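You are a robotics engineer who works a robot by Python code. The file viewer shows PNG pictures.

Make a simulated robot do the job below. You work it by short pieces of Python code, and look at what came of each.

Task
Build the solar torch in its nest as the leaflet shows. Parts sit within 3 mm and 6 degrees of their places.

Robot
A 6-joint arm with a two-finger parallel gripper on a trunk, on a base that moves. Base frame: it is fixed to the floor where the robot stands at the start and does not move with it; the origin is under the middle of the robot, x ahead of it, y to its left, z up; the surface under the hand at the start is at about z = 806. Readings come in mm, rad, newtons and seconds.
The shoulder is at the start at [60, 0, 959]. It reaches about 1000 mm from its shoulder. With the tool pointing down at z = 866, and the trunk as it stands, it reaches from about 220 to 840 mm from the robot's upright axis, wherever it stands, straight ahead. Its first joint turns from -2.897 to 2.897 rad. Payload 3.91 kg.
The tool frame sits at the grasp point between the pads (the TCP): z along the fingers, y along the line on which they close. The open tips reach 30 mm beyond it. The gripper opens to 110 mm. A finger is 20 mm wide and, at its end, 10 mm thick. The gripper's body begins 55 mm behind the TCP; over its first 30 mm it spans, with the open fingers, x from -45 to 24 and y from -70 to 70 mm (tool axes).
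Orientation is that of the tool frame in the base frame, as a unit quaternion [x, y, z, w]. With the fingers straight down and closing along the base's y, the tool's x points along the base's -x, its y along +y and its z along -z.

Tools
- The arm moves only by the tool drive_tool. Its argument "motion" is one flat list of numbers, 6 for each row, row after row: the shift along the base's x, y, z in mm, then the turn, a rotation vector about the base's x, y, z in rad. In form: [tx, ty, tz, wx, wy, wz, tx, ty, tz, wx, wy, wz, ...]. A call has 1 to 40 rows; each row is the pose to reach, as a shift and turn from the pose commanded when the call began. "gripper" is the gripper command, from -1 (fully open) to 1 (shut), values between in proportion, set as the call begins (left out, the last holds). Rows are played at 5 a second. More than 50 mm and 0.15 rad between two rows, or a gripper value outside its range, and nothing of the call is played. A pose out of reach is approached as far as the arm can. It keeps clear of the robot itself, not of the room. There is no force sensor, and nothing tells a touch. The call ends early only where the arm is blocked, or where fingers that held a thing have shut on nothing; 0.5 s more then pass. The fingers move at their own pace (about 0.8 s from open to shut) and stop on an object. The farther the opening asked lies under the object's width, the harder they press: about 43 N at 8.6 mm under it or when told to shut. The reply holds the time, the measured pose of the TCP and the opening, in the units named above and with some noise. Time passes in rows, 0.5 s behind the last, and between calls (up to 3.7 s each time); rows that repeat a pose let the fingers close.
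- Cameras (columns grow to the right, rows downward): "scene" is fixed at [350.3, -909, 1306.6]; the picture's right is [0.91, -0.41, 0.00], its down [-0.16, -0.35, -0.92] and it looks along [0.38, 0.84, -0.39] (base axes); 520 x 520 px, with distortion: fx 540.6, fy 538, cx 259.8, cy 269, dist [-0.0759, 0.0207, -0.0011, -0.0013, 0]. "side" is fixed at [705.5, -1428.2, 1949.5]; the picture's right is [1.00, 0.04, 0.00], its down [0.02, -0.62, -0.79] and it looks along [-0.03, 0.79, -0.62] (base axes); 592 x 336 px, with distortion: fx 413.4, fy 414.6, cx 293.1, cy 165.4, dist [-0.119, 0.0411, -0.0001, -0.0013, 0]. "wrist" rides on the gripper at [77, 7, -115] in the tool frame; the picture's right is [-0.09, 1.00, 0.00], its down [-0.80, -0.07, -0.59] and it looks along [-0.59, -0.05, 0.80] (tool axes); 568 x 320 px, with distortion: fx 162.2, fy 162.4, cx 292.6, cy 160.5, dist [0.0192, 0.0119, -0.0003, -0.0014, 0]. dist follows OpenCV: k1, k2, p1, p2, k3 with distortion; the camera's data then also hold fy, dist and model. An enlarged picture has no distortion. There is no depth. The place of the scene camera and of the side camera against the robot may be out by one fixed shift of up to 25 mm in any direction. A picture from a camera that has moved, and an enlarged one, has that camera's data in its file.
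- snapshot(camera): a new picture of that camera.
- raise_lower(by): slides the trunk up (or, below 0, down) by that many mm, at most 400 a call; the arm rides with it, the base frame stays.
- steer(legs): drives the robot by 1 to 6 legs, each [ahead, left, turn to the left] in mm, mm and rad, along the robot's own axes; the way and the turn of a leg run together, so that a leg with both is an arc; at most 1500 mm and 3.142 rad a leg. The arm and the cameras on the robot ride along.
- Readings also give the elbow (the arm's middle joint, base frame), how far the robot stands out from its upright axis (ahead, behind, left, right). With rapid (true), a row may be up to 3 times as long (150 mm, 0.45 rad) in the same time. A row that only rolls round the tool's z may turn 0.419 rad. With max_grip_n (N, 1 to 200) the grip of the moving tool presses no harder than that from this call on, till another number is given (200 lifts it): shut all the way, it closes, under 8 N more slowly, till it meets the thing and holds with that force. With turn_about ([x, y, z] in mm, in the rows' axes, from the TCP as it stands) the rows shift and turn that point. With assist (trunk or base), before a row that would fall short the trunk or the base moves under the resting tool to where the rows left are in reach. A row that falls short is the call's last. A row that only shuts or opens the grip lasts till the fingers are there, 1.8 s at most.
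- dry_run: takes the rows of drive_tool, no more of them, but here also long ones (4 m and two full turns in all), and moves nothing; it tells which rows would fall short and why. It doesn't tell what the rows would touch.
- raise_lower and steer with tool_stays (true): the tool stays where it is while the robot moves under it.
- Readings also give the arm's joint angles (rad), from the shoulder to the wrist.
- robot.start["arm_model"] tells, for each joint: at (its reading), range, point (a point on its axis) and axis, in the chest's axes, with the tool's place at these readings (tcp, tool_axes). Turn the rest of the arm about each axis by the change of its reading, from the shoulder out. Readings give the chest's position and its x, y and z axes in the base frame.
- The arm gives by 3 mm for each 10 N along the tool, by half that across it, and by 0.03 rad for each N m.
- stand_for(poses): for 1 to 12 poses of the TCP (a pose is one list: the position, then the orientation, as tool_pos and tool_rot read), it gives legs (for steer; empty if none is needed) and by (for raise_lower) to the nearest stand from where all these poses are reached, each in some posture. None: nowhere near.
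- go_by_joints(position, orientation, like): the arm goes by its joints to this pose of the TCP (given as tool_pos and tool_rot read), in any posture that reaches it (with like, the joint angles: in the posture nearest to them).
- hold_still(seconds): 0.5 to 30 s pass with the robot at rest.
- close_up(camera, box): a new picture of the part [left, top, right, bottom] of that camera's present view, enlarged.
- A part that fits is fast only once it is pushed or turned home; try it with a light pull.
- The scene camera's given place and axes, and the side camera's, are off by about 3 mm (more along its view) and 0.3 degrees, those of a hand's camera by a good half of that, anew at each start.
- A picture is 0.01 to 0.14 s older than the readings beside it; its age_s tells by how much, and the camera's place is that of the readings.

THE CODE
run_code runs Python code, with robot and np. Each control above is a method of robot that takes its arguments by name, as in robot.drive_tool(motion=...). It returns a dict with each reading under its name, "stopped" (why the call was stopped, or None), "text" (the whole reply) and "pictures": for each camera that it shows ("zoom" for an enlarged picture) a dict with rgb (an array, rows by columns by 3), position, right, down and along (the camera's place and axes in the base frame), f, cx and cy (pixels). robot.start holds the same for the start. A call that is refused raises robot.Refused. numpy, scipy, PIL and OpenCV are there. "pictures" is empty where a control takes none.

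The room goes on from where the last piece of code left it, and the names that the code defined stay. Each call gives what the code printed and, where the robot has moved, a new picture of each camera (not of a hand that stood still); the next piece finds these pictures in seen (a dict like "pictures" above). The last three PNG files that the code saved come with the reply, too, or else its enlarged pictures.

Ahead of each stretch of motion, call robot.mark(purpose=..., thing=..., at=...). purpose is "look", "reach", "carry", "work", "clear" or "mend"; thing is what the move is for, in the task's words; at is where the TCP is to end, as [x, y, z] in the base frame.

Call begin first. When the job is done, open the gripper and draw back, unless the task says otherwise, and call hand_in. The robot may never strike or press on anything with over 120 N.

Request:
begin()

```text
The code runs in /workdir/runs/start0.
clock: 0.0
tool_pos: [410.7, 280.4, 1073.1]
tool_rot: [0.0, 1.0, 0.0, -0.001]
opening: 109.8
joint angles: [-0.819, 0.335, 0.0, 1.384, 0.0, 1.421, 0.819]
elbow: [125.6, 70.0, 1380.2]
trunk travel left (down, up): [-374.0, 166.0]
robot x, y, heading: [0.4, -0.7, -0.002]
stands out: [461.0, 280.0, 375.0, 280.0]
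chest position: [0.4, 2.1, 958.5]
chest axes: [[1.0, 0.0, -0.0004], [0.0, 1.0, -0.0009], [0.0004, 0.0009, 1.0]]
at 0 s; pictures: scene, wrist, side
```

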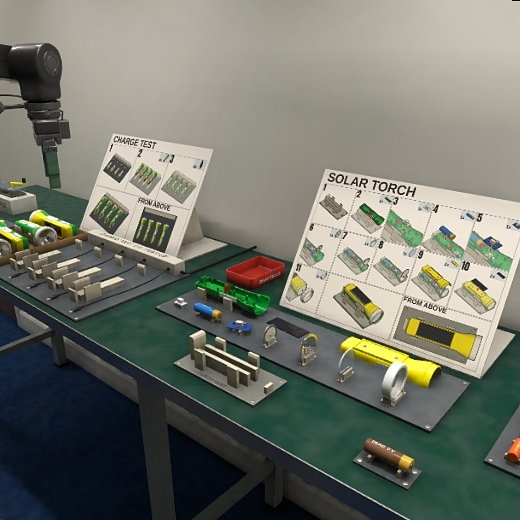

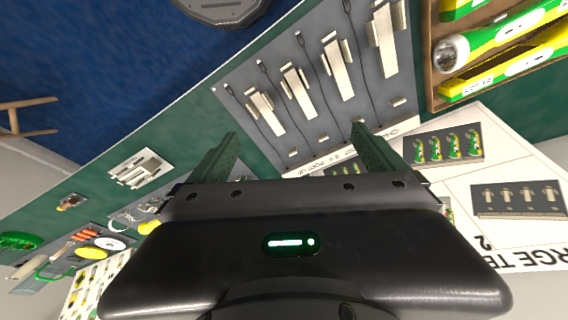

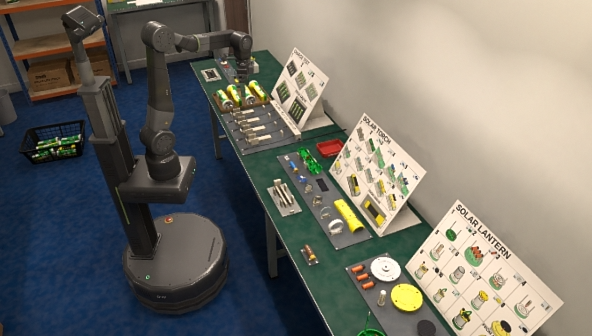

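```python
from PIL import Image
print(robot.start.keys())
print(robot.start['arm_model'])
r=robot.close_up(camera='scene',box=[275,160,520,385])
z=r['pictures']['zoom']; print({k:(v if k!='rgb' else v.shape) for k,v in z.items()})
print(r['text'])
r=robot.close_up(camera='scene',box=[150,240,350,420])
r=robot.close_up(camera='scene',box=[290,290,490,490])
```

```text
dict_keys(['stopped', 'text', 'clock', 'tool_pos', 'tool_rot', 'opening', 'joint angles', 'elbow', 'trunk travel left (down, up)', 'robot x, y, heading', 'stands out', 'chest position', 'chest axes', 'pictures', 'arm_model'])
{'at': [-0.81908, 0.3358, 0.0, 1.3844, 0.0, 1.42157, 0.81908], 'range': [[-2.86234, 2.86234], [-1.46608, 2.05949], [0.0, 0.0], [0.03491, 2.6529], [-2.86234, 2.86234], [-2.00713, 2.00713], [-3.00197, 3.00197]], 'point': [[59.7, -0.7, -179.9], [59.6, -0.8, 0.1], [88.6, 30.1, 122.0], [123.9, 67.8, 422.7], [196.7, 145.6, 356.2], [409.6, 278.0, 320.0], [409.6, 278.1, 250.0]], 'axis': [[0.0004, 0.0009, -1.0], [-0.7305, 0.683, 0.0003], [0.0, 0.0, 0.0], [-0.7305, 0.683, 0.0003], [0.6754, 0.7225, -0.1478], [-0.7305, 0.6829, 0.0002], [0.0004, 0.0008, -1.0]], 'slides': [False, False, False, False, False, False, False], 'tcp': [409.7, 278.2, 115.0], 'tool_axes': [[-1.0, 0.0001, -0.0004], [0.0001, 1.0, 0.0008], [0.0004, 0.0008, -1.0]]}
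{'position': array([ 350.3, -909. , 1306.6]), 'right': array([ 0.9098, -0.415 ,  0.    ]), 'down': array([-0.1598, -0.3504, -0.9229]), 'along': array([ 0.383 ,  0.8397, -0.3851]), 'f': 1119.1, 'cx': -31.5, 'cy': 252.0, 'age_s': 0.1, 'rgb': (520, 520, 3)}
2.07 times; it has an f, cx and cy of its own
at 0 s; pictures: 002_zoom.png, 003_zoom.png, 004_zoom.png
```

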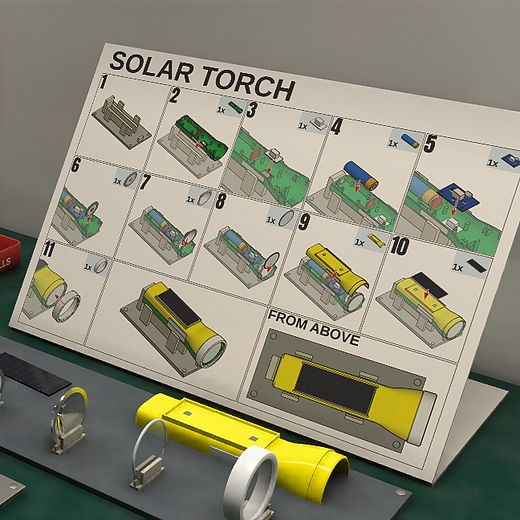

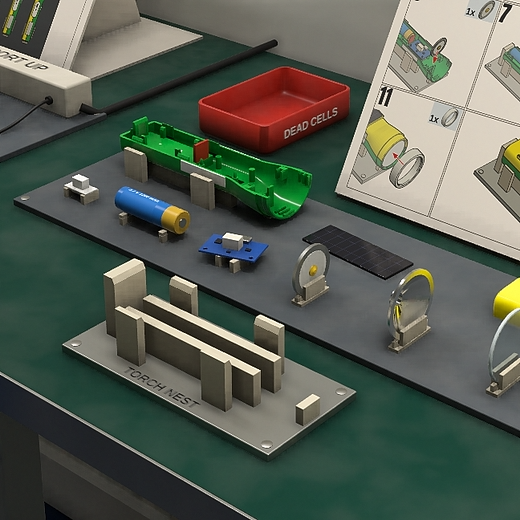

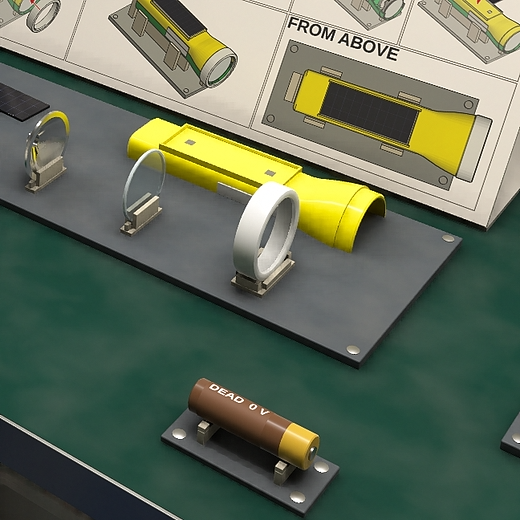

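```python
def cu(cam,box,name=None,scale=1):
    r=robot.close_up(camera=cam,box=[float(b) for b in box])
    z=r['pictures']['zoom']
    if name:
        im=Image.fromarray(z['rgb'])
        if scale!=1: im=im.resize((int(im.width*scale),int(im.height*scale)),Image.LANCZOS)
        im.save(name)
    return z
def cuc(cam,cx,cy,w,name=None,scale=1):
    return cu(cam,[cx-w/2,cy-w/2,cx+w/2,cy+w/2],name,scale)
a=cuc('scene',352,212,86,'a.png',2)
b=cuc('scene',425,230,86,'b.png',2)
c=cuc('scene',477,245,86,'c.png',2)
```

```text
at 0 s; pictures: a.png, b.png, c.png
```

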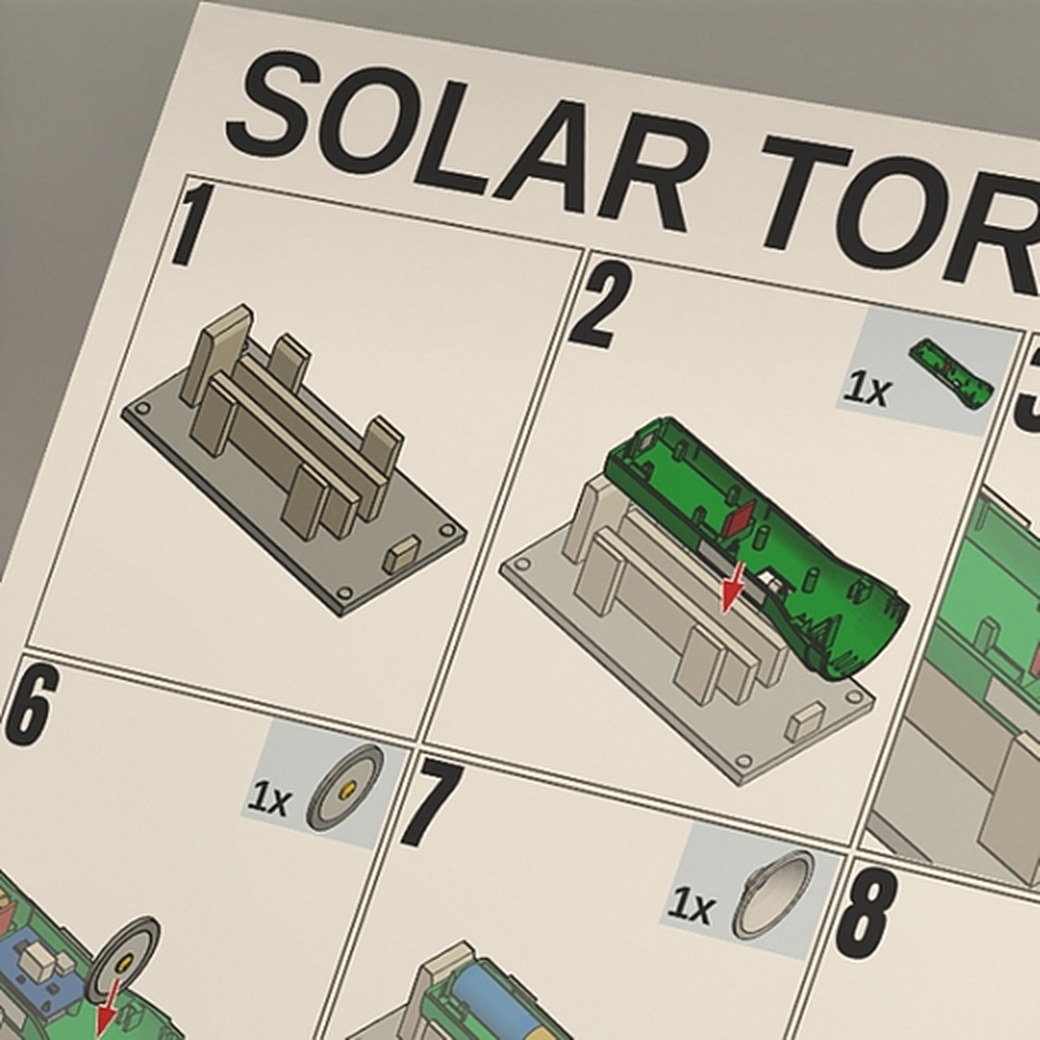

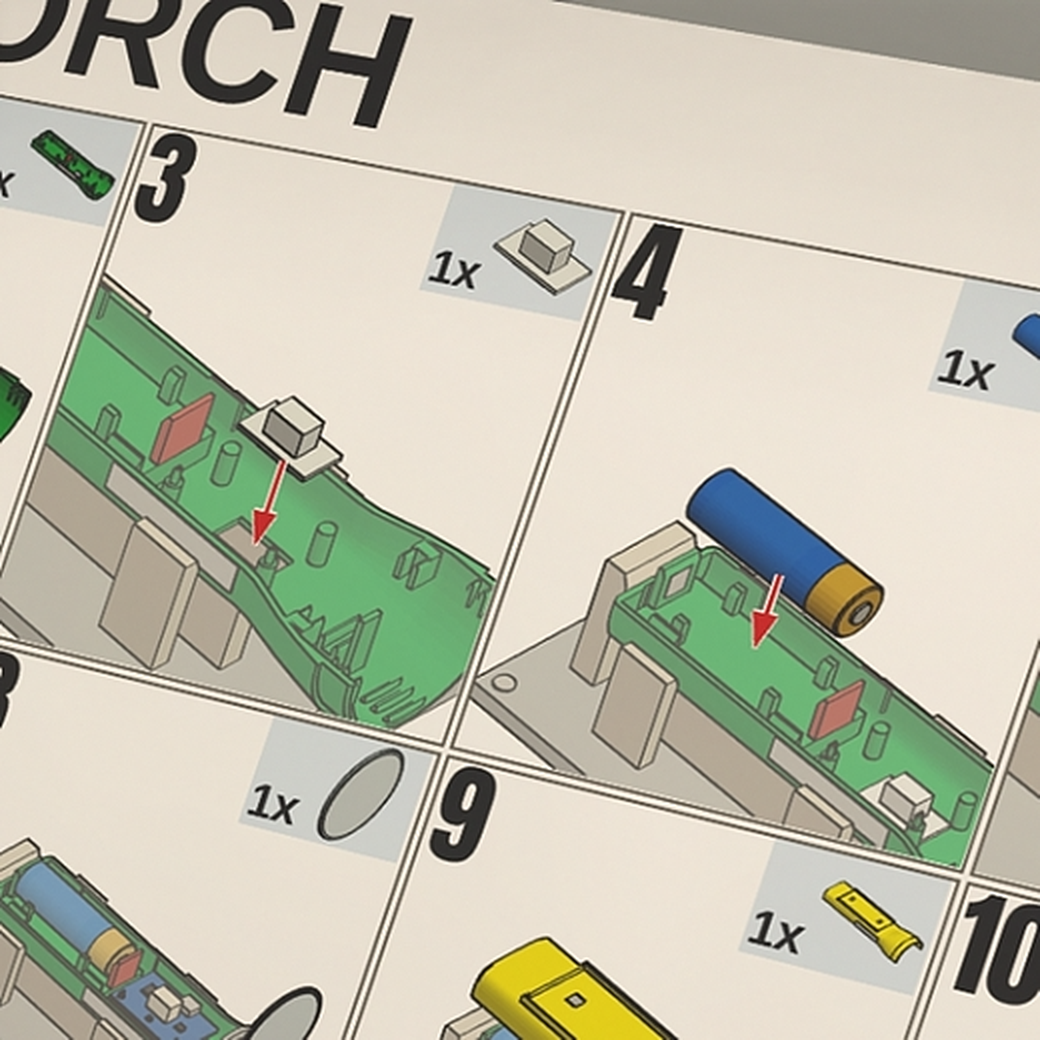

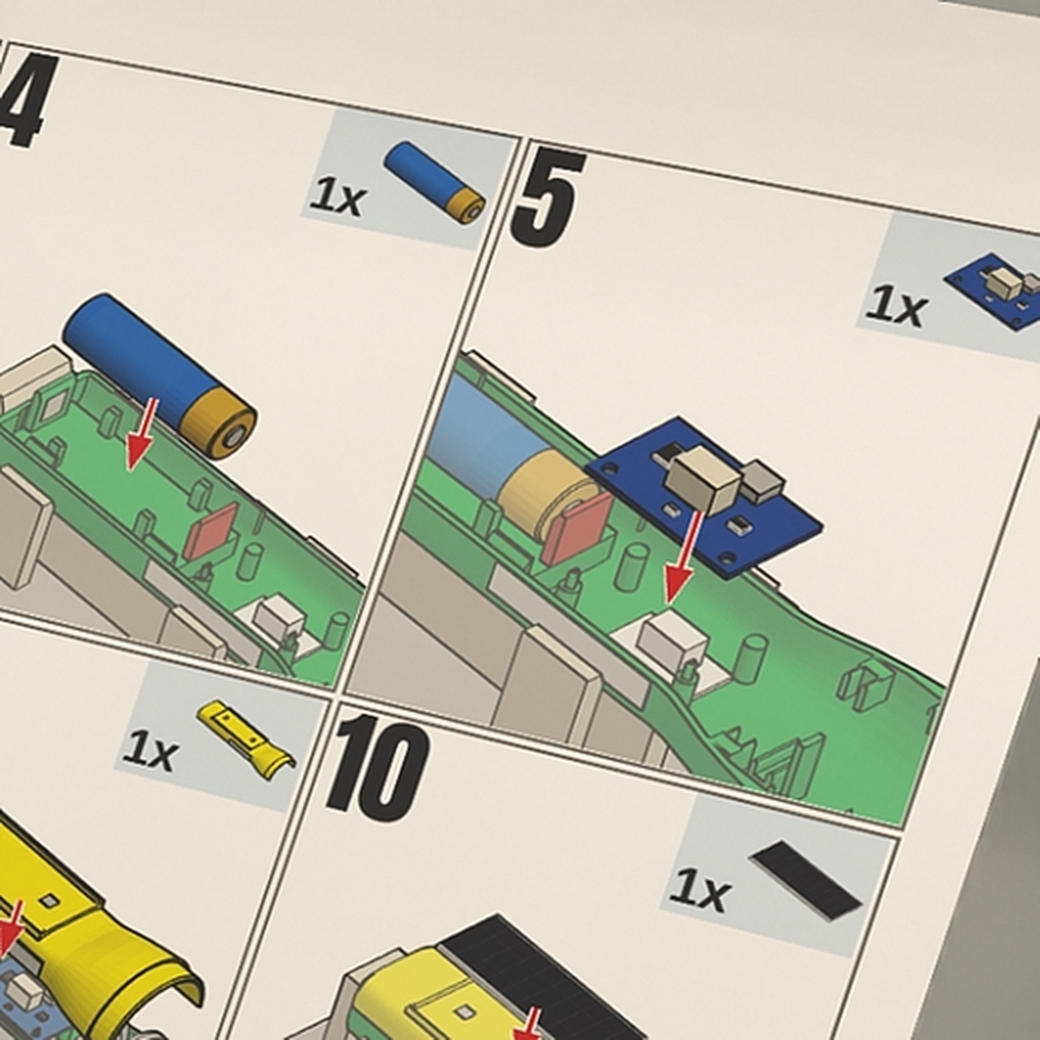

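```python
a=cuc('scene',332,268,86,'a.png',2)
b=cuc('scene',395,272,86,'b.png',2)
c=cuc('scene',455,292,86,'c.png',2)
```

```text
at 0 s; pictures: a.png, b.png, c.png
```

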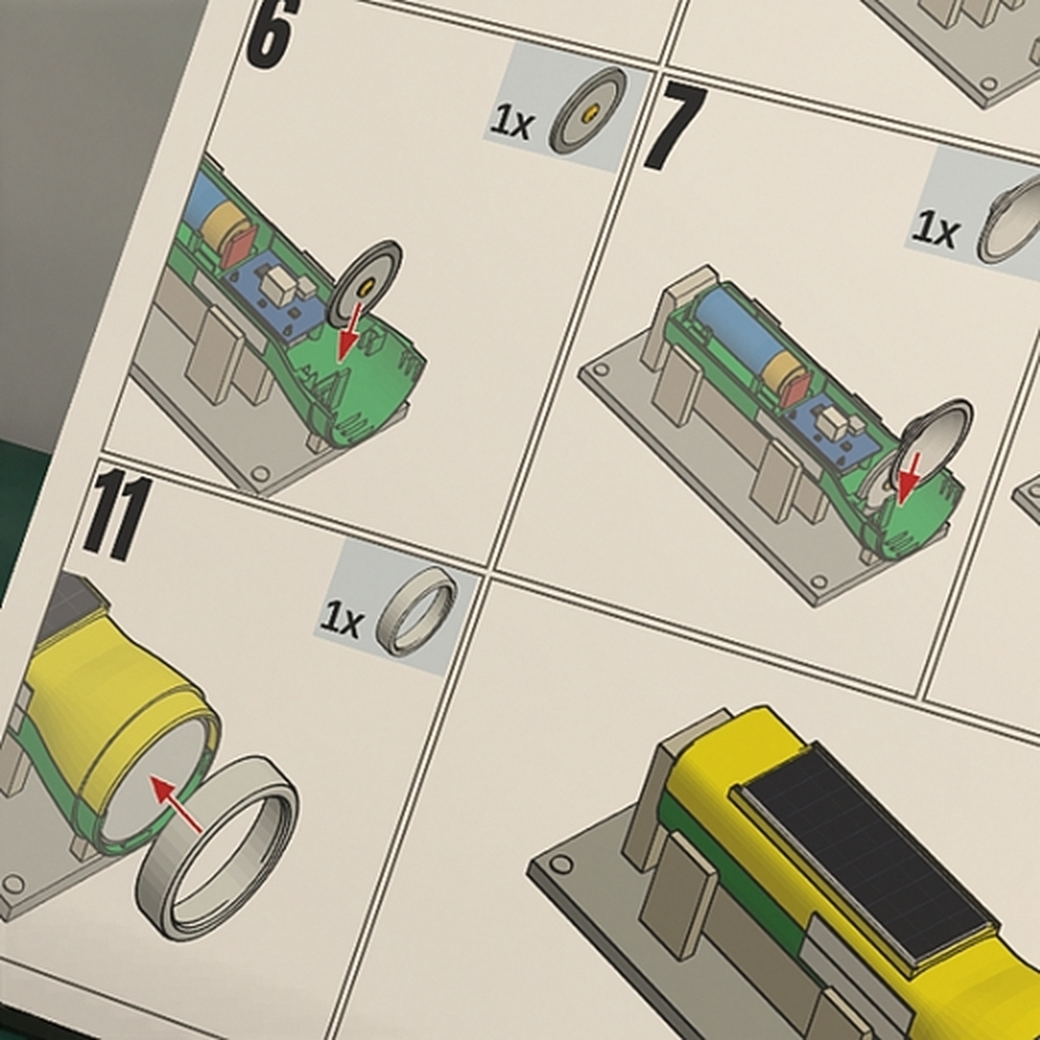

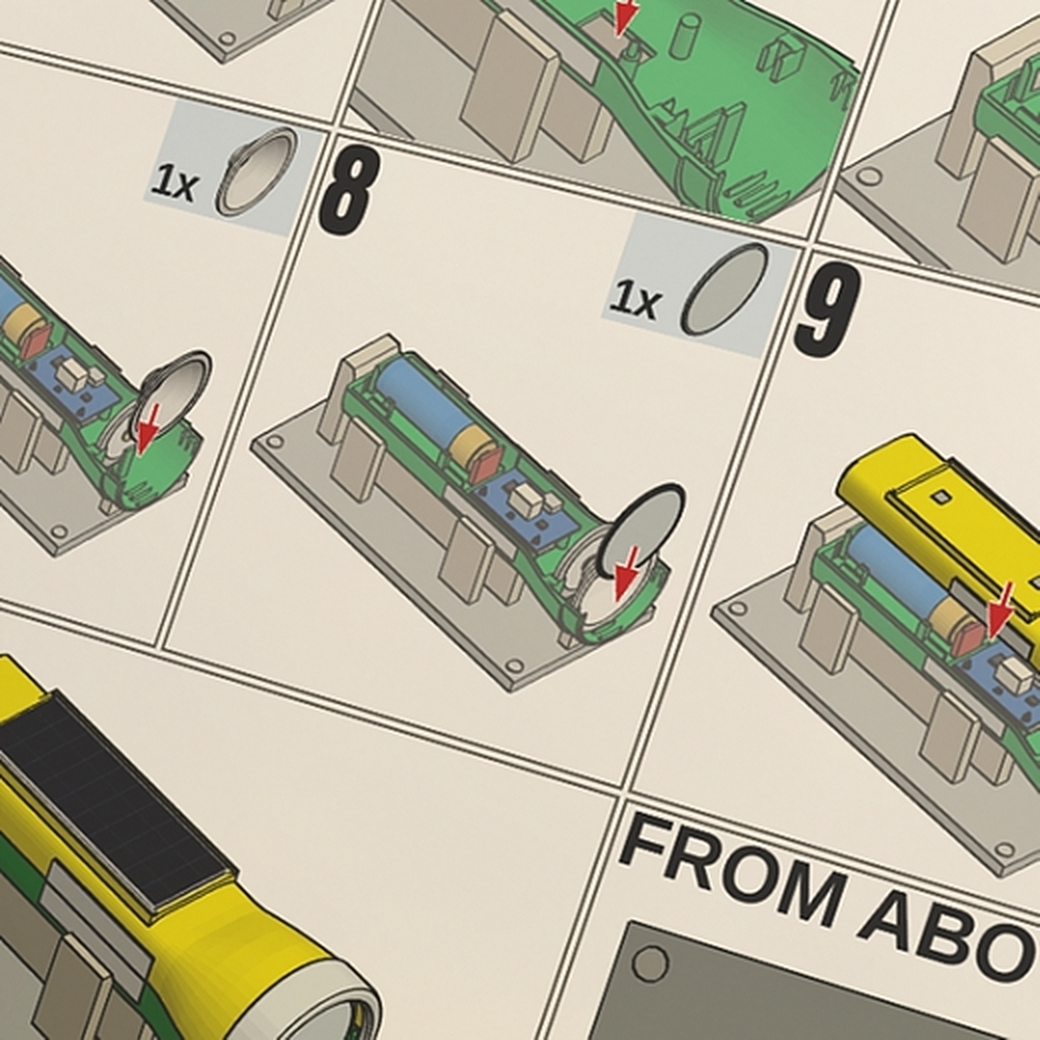

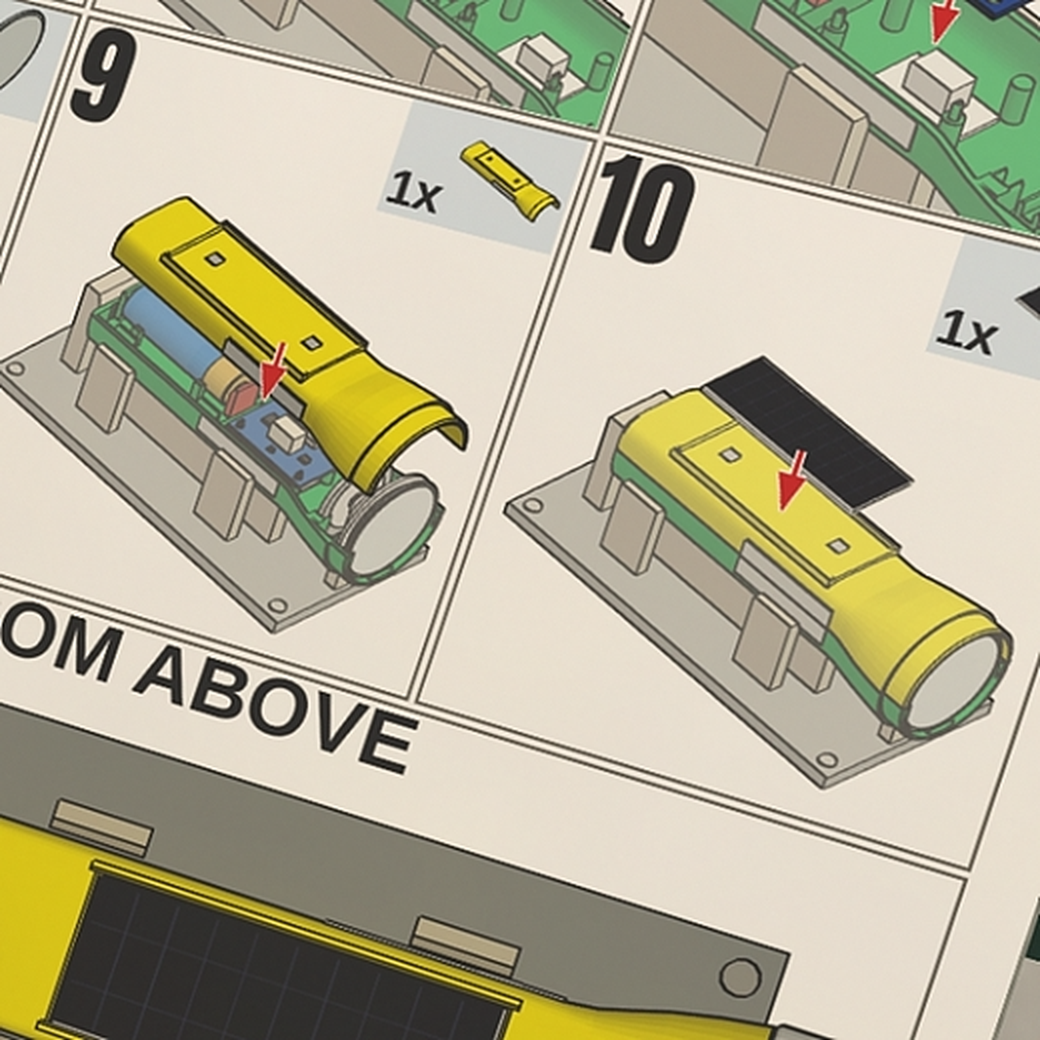

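```python
a=cuc('scene',330,300,100,'a.png',2)
b=cuc('scene',440,332,100,'b.png',2)
c=cuc('side',315,195,120,'c.png',2)
```

```text
at 0 s; pictures: a.png, b.png, c.png
```

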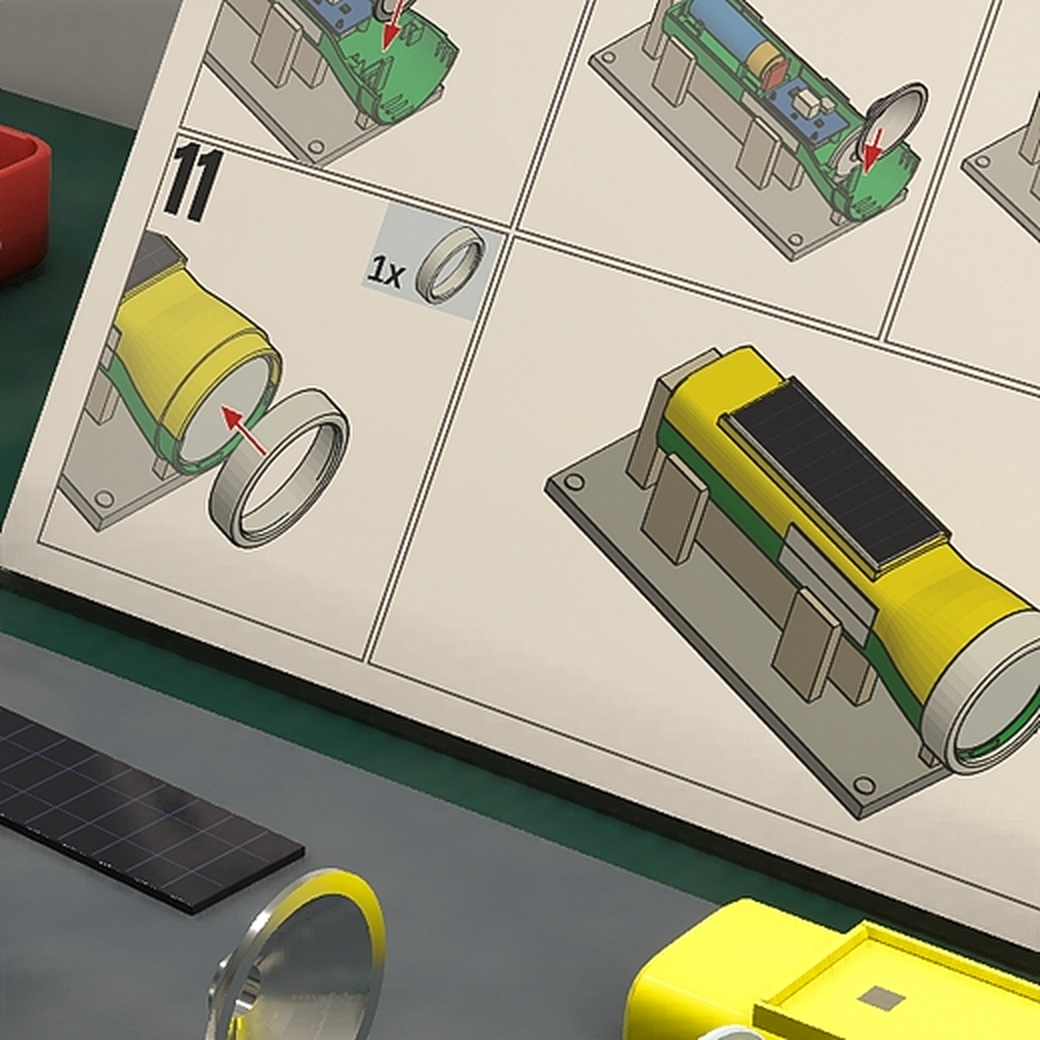

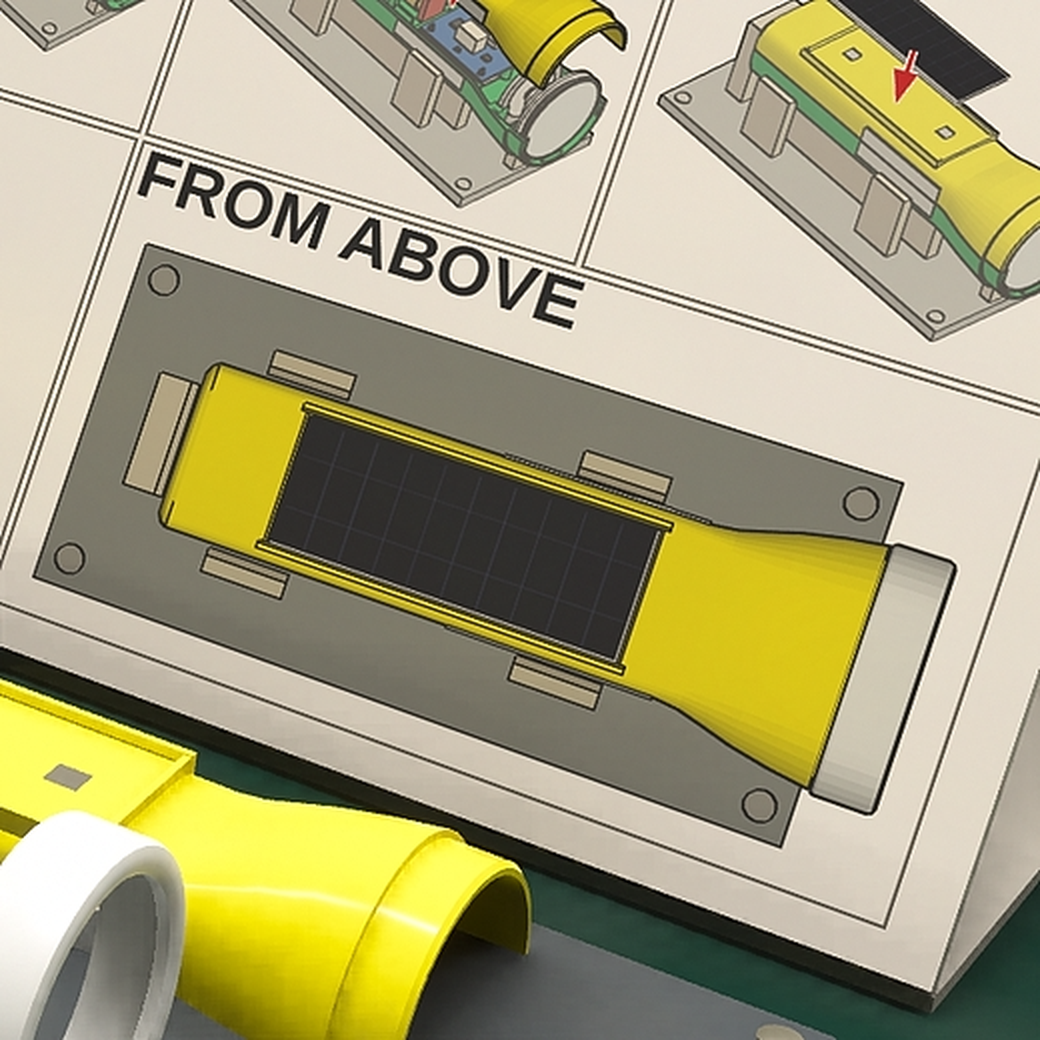

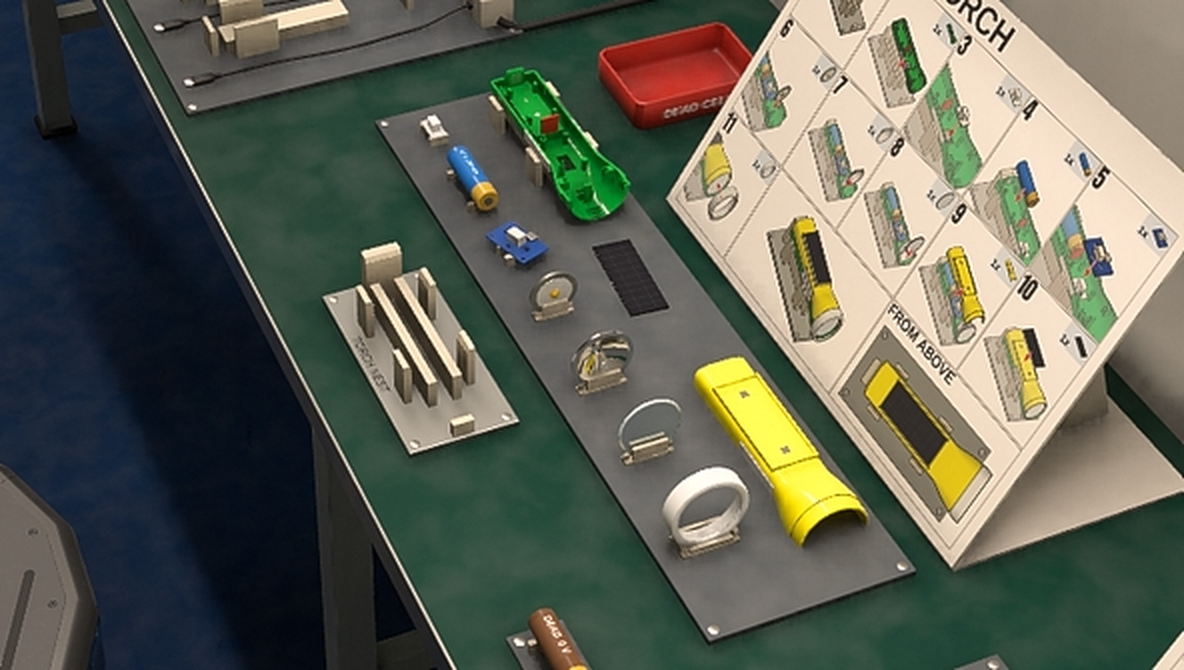

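```python
a=cuc('scene',232,298,86,'a.png',2)
b=cuc('scene',212,315,86,'b.png',2)
c=cuc('scene',230,365,120,'c.png',2)
```

```text
at 0 s; pictures: a.png, b.png, c.png
```

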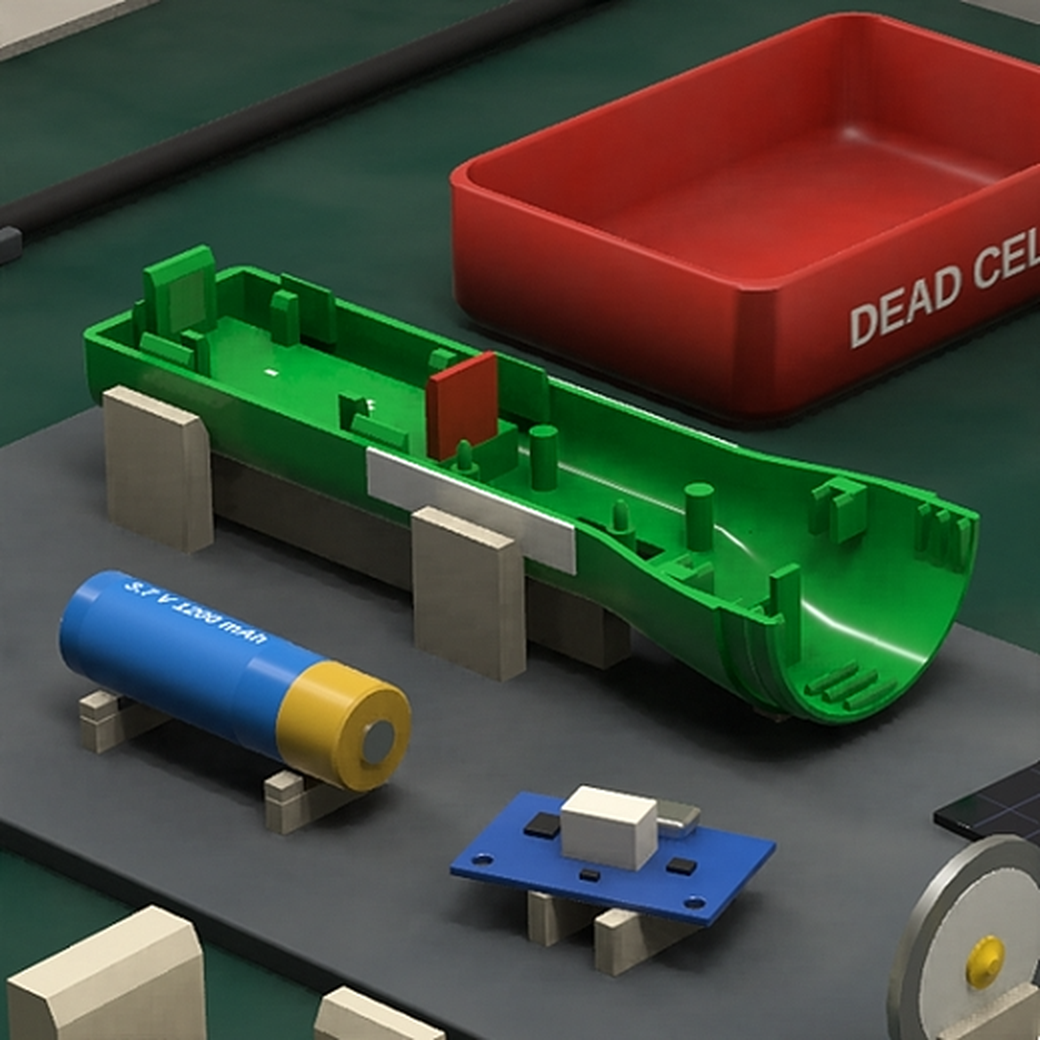

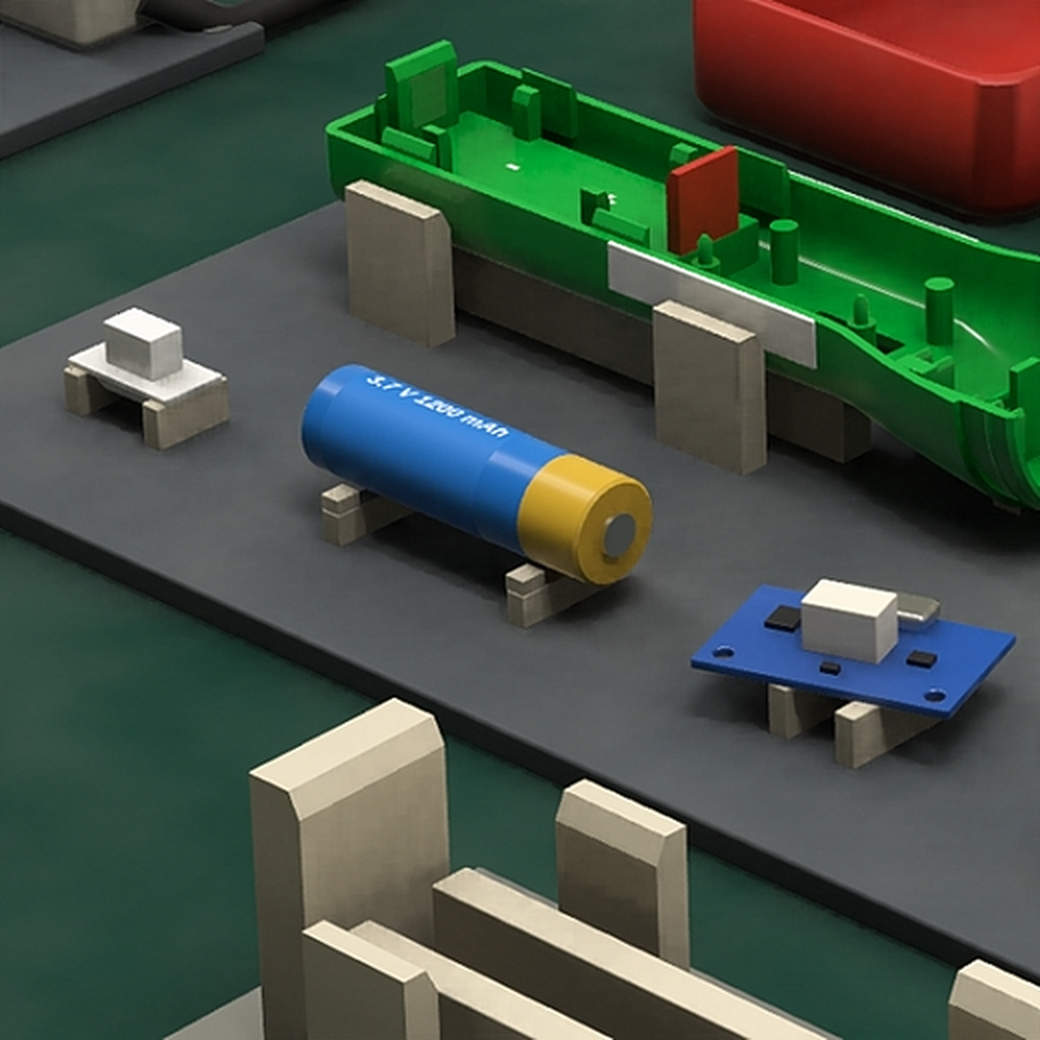

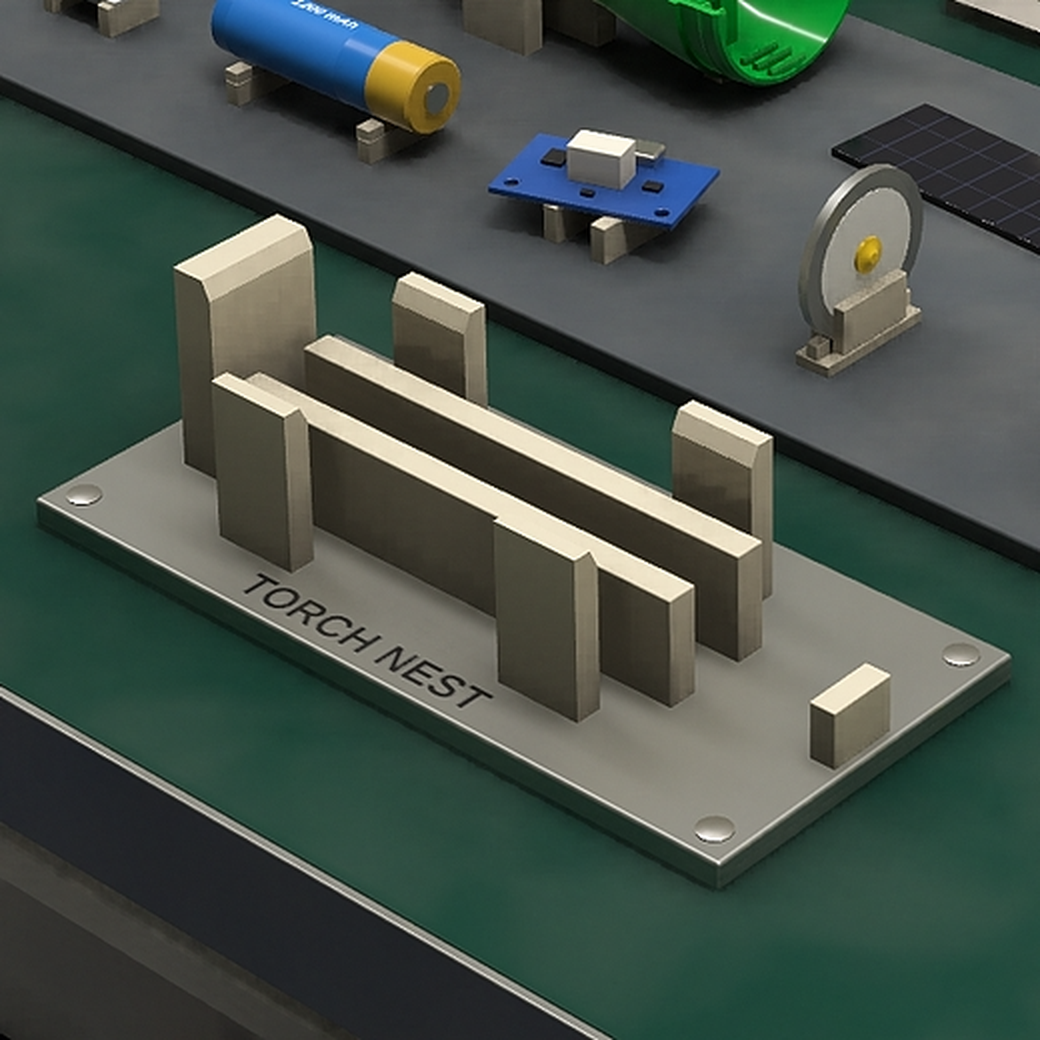

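```python
a=cuc('scene',295,342,86,'a.png',2)
b=cuc('scene',375,372,86,'b.png',2)
c=cuc('scene',405,372,86,'c.png',2)
```

```text
at 0 s; pictures: a.png, b.png, c.png
```

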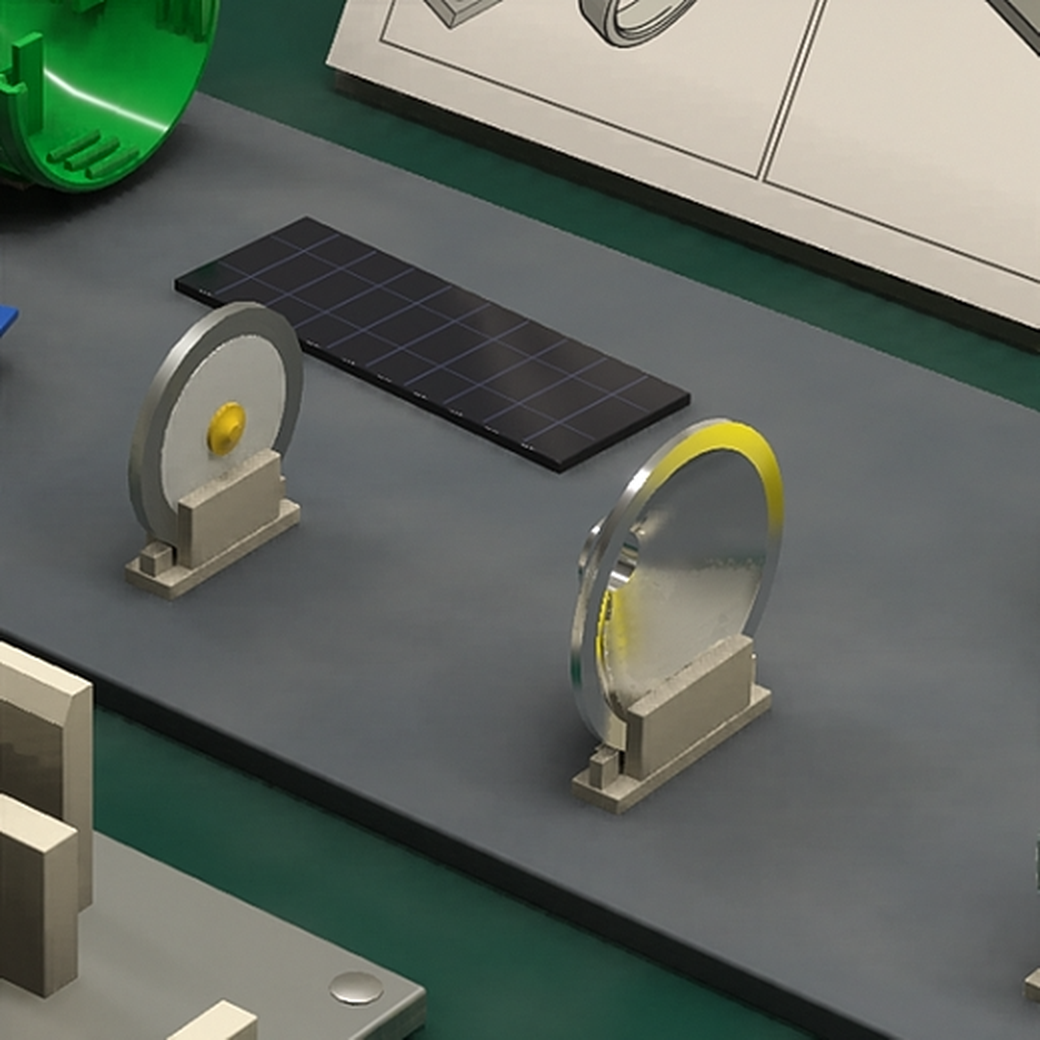

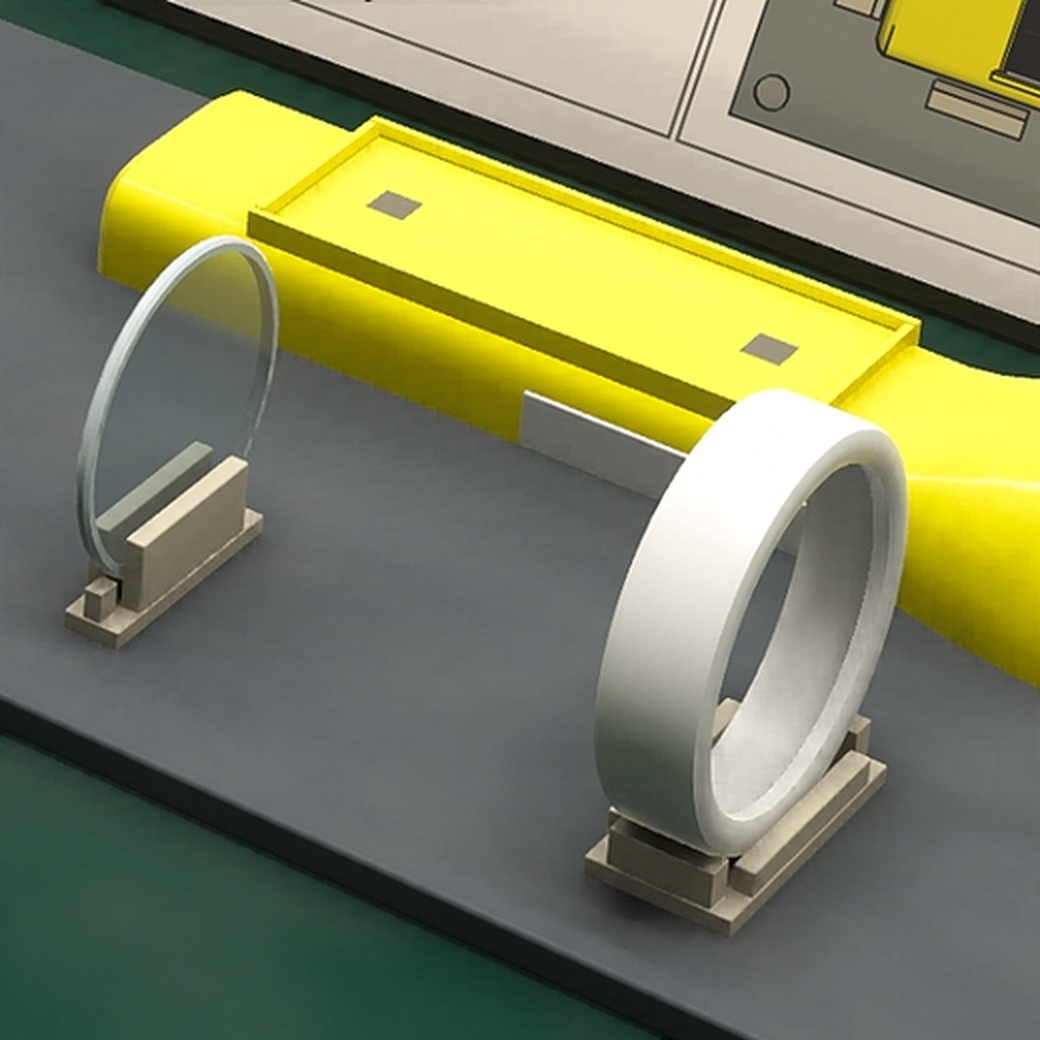

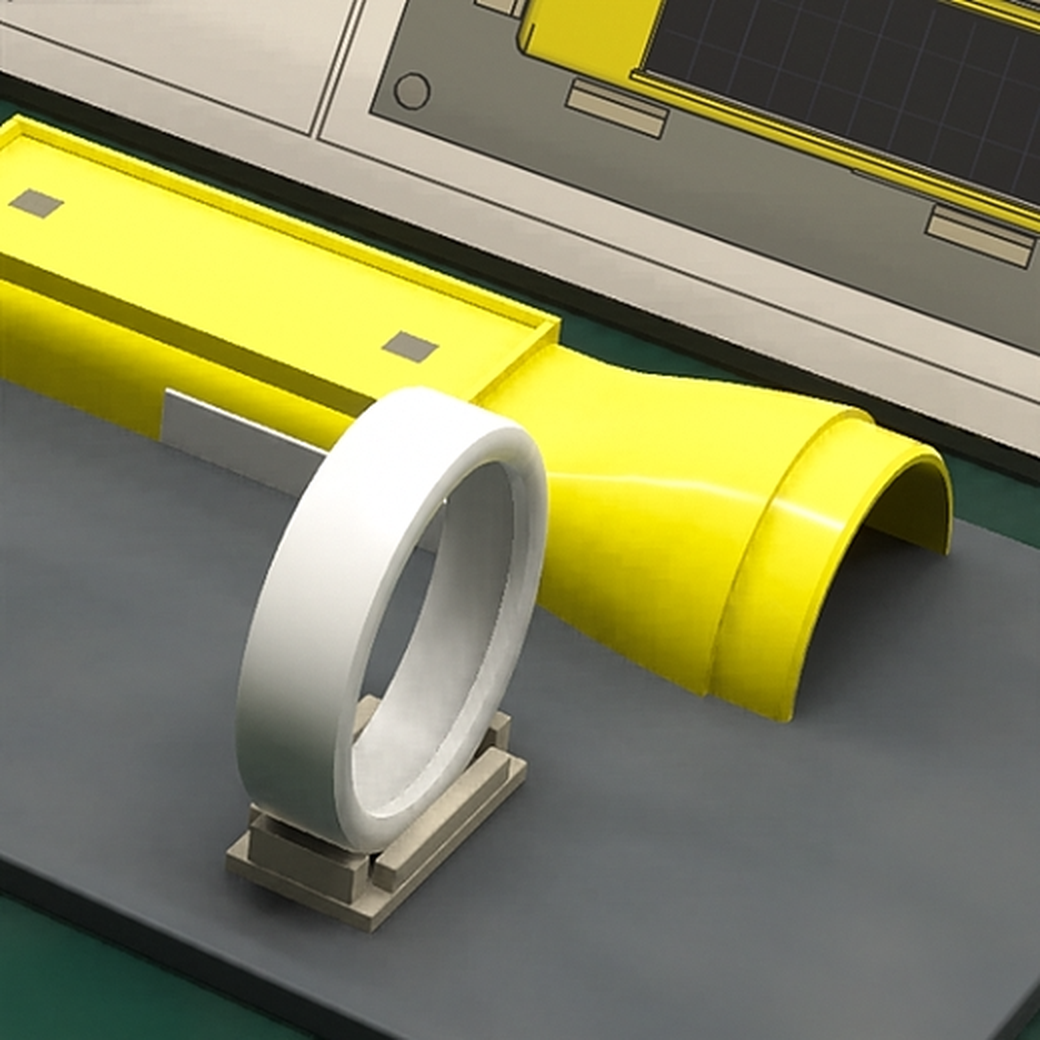

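```python
import cv2, pickle, time
from scipy.spatial.transform import Rotation as Rot
from scipy.optimize import least_squares
from PIL import ImageDraw
P={}
def grab(key,cam,cx,cy,w,n=1):
    W,H={'scene':(520,520),'side':(592,336),'wrist':(568,320)}[cam]
    h=w*H/W
    acc=None
    for i in range(n):
        z=robot.close_up(camera=cam,box=[float(cx-w/2),float(cy-h/2),float(cx+w/2),float(cy+h/2)])['pictures']['zoom']
        acc=z['rgb'].astype(float) if acc is None else acc+z['rgb']
    z=dict(z); z['rgb']=np.clip(acc/n+0.5,0,255).astype(np.uint8); z['cam']=cam
    P[key]=z
    return z
def show(key,name,s=2):
    im=Image.fromarray(P[key]['rgb']); im=im.resize((im.width*s,im.height*s),Image.LANCZOS); im.save(name)
grab('sd_nest','side',285,198,98); show('sd_nest','a.png')
grab('sd_shell','side',305,168,98); show('sd_shell','b.png')
grab('sd_top','side',340,222,98); show('sd_top','c.png')
for k in P: print(k,{a:b for a,b in P[k].items() if a!='rgb'})
for k,v in robot.start['pictures'].items(): print(k,{a:b for a,b in v.items() if a!='rgb'})
```

```text
sd_nest {'position': array([  705.5, -1428.2,  1949.5]), 'right': array([0.9993, 0.0375, 0.    ]), 'down': array([ 0.0232, -0.6183, -0.7856]), 'along': array([-0.0294,  0.785 , -0.6187]), 'f': 2483.4, 'cx': 344.6, 'cy': -29.0, 'age_s': 0.083, 'cam': 'side'}
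sd_shell {'position': array([  705.5, -1428.2,  1949.5]), 'right': array([0.9993, 0.0375, 0.    ]), 'down': array([ 0.0232, -0.6183, -0.7856]), 'along': array([-0.0294,  0.785 , -0.6187]), 'f': 2487.4, 'cx': 223.6, 'cy': 151.4, 'age_s': 0.083, 'cam': 'side'}
sd_top {'position': array([  705.5, -1428.2,  1949.5]), 'right': array([0.9993, 0.0375, 0.    ]), 'down': array([ 0.0232, -0.6183, -0.7856]), 'along': array([-0.0294,  0.785 , -0.6187]), 'f': 2452.1, 'cx': 14.3, 'cy': -170.5, 'age_s': 0.083, 'cam': 'side'}
scene {'position': array([ 350.3, -909. , 1306.6]), 'right': array([ 0.9098, -0.415 ,  0.    ]), 'down': array([-0.1598, -0.3504, -0.9229]), 'along': array([ 0.383 ,  0.8397, -0.3851]), 'f': 540.6, 'cx': 259.8, 'cy': 269.0, 'fy': 538.0, 'dist': array([-0.0759,  0.0207, -0.0011, -0.0013,  0.    ]), 'model': 'radial', 'age_s': 0.1}
wrist {'position': array([ 333.8,  287.5, 1187. ]), 'right': array([ 8.860e-02,  9.961e-01, -3.000e-04]), 'down': array([ 0.8   , -0.071 ,  0.5957]), 'along': array([ 0.5933, -0.0529, -0.8032]), 'f': 162.2, 'cx': 292.6, 'cy': 160.5, 'fy': 162.4, 'dist': array([ 0.0192,  0.0119, -0.0003, -0.0014,  0.    ]), 'model': 'radial', 'age_s': 0.037}
side {'position': array([  705.5, -1428.2,  1949.5]), 'right': array([0.9993, 0.0375, 0.    ]), 'down': array([ 0.0232, -0.6183, -0.7856]), 'along': array([-0.0294,  0.785 , -0.6187]), 'f': 413.4, 'cx': 293.1, 'cy': 165.4, 'fy': 414.6, 'dist': array([-1.19e-01,  4.11e-02, -1.00e-04, -1.30e-03,  0.00e+00]), 'model': 'radial', 'age_s': 0.083}
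at 0 s; pictures: a.png, b.png, c.png
```

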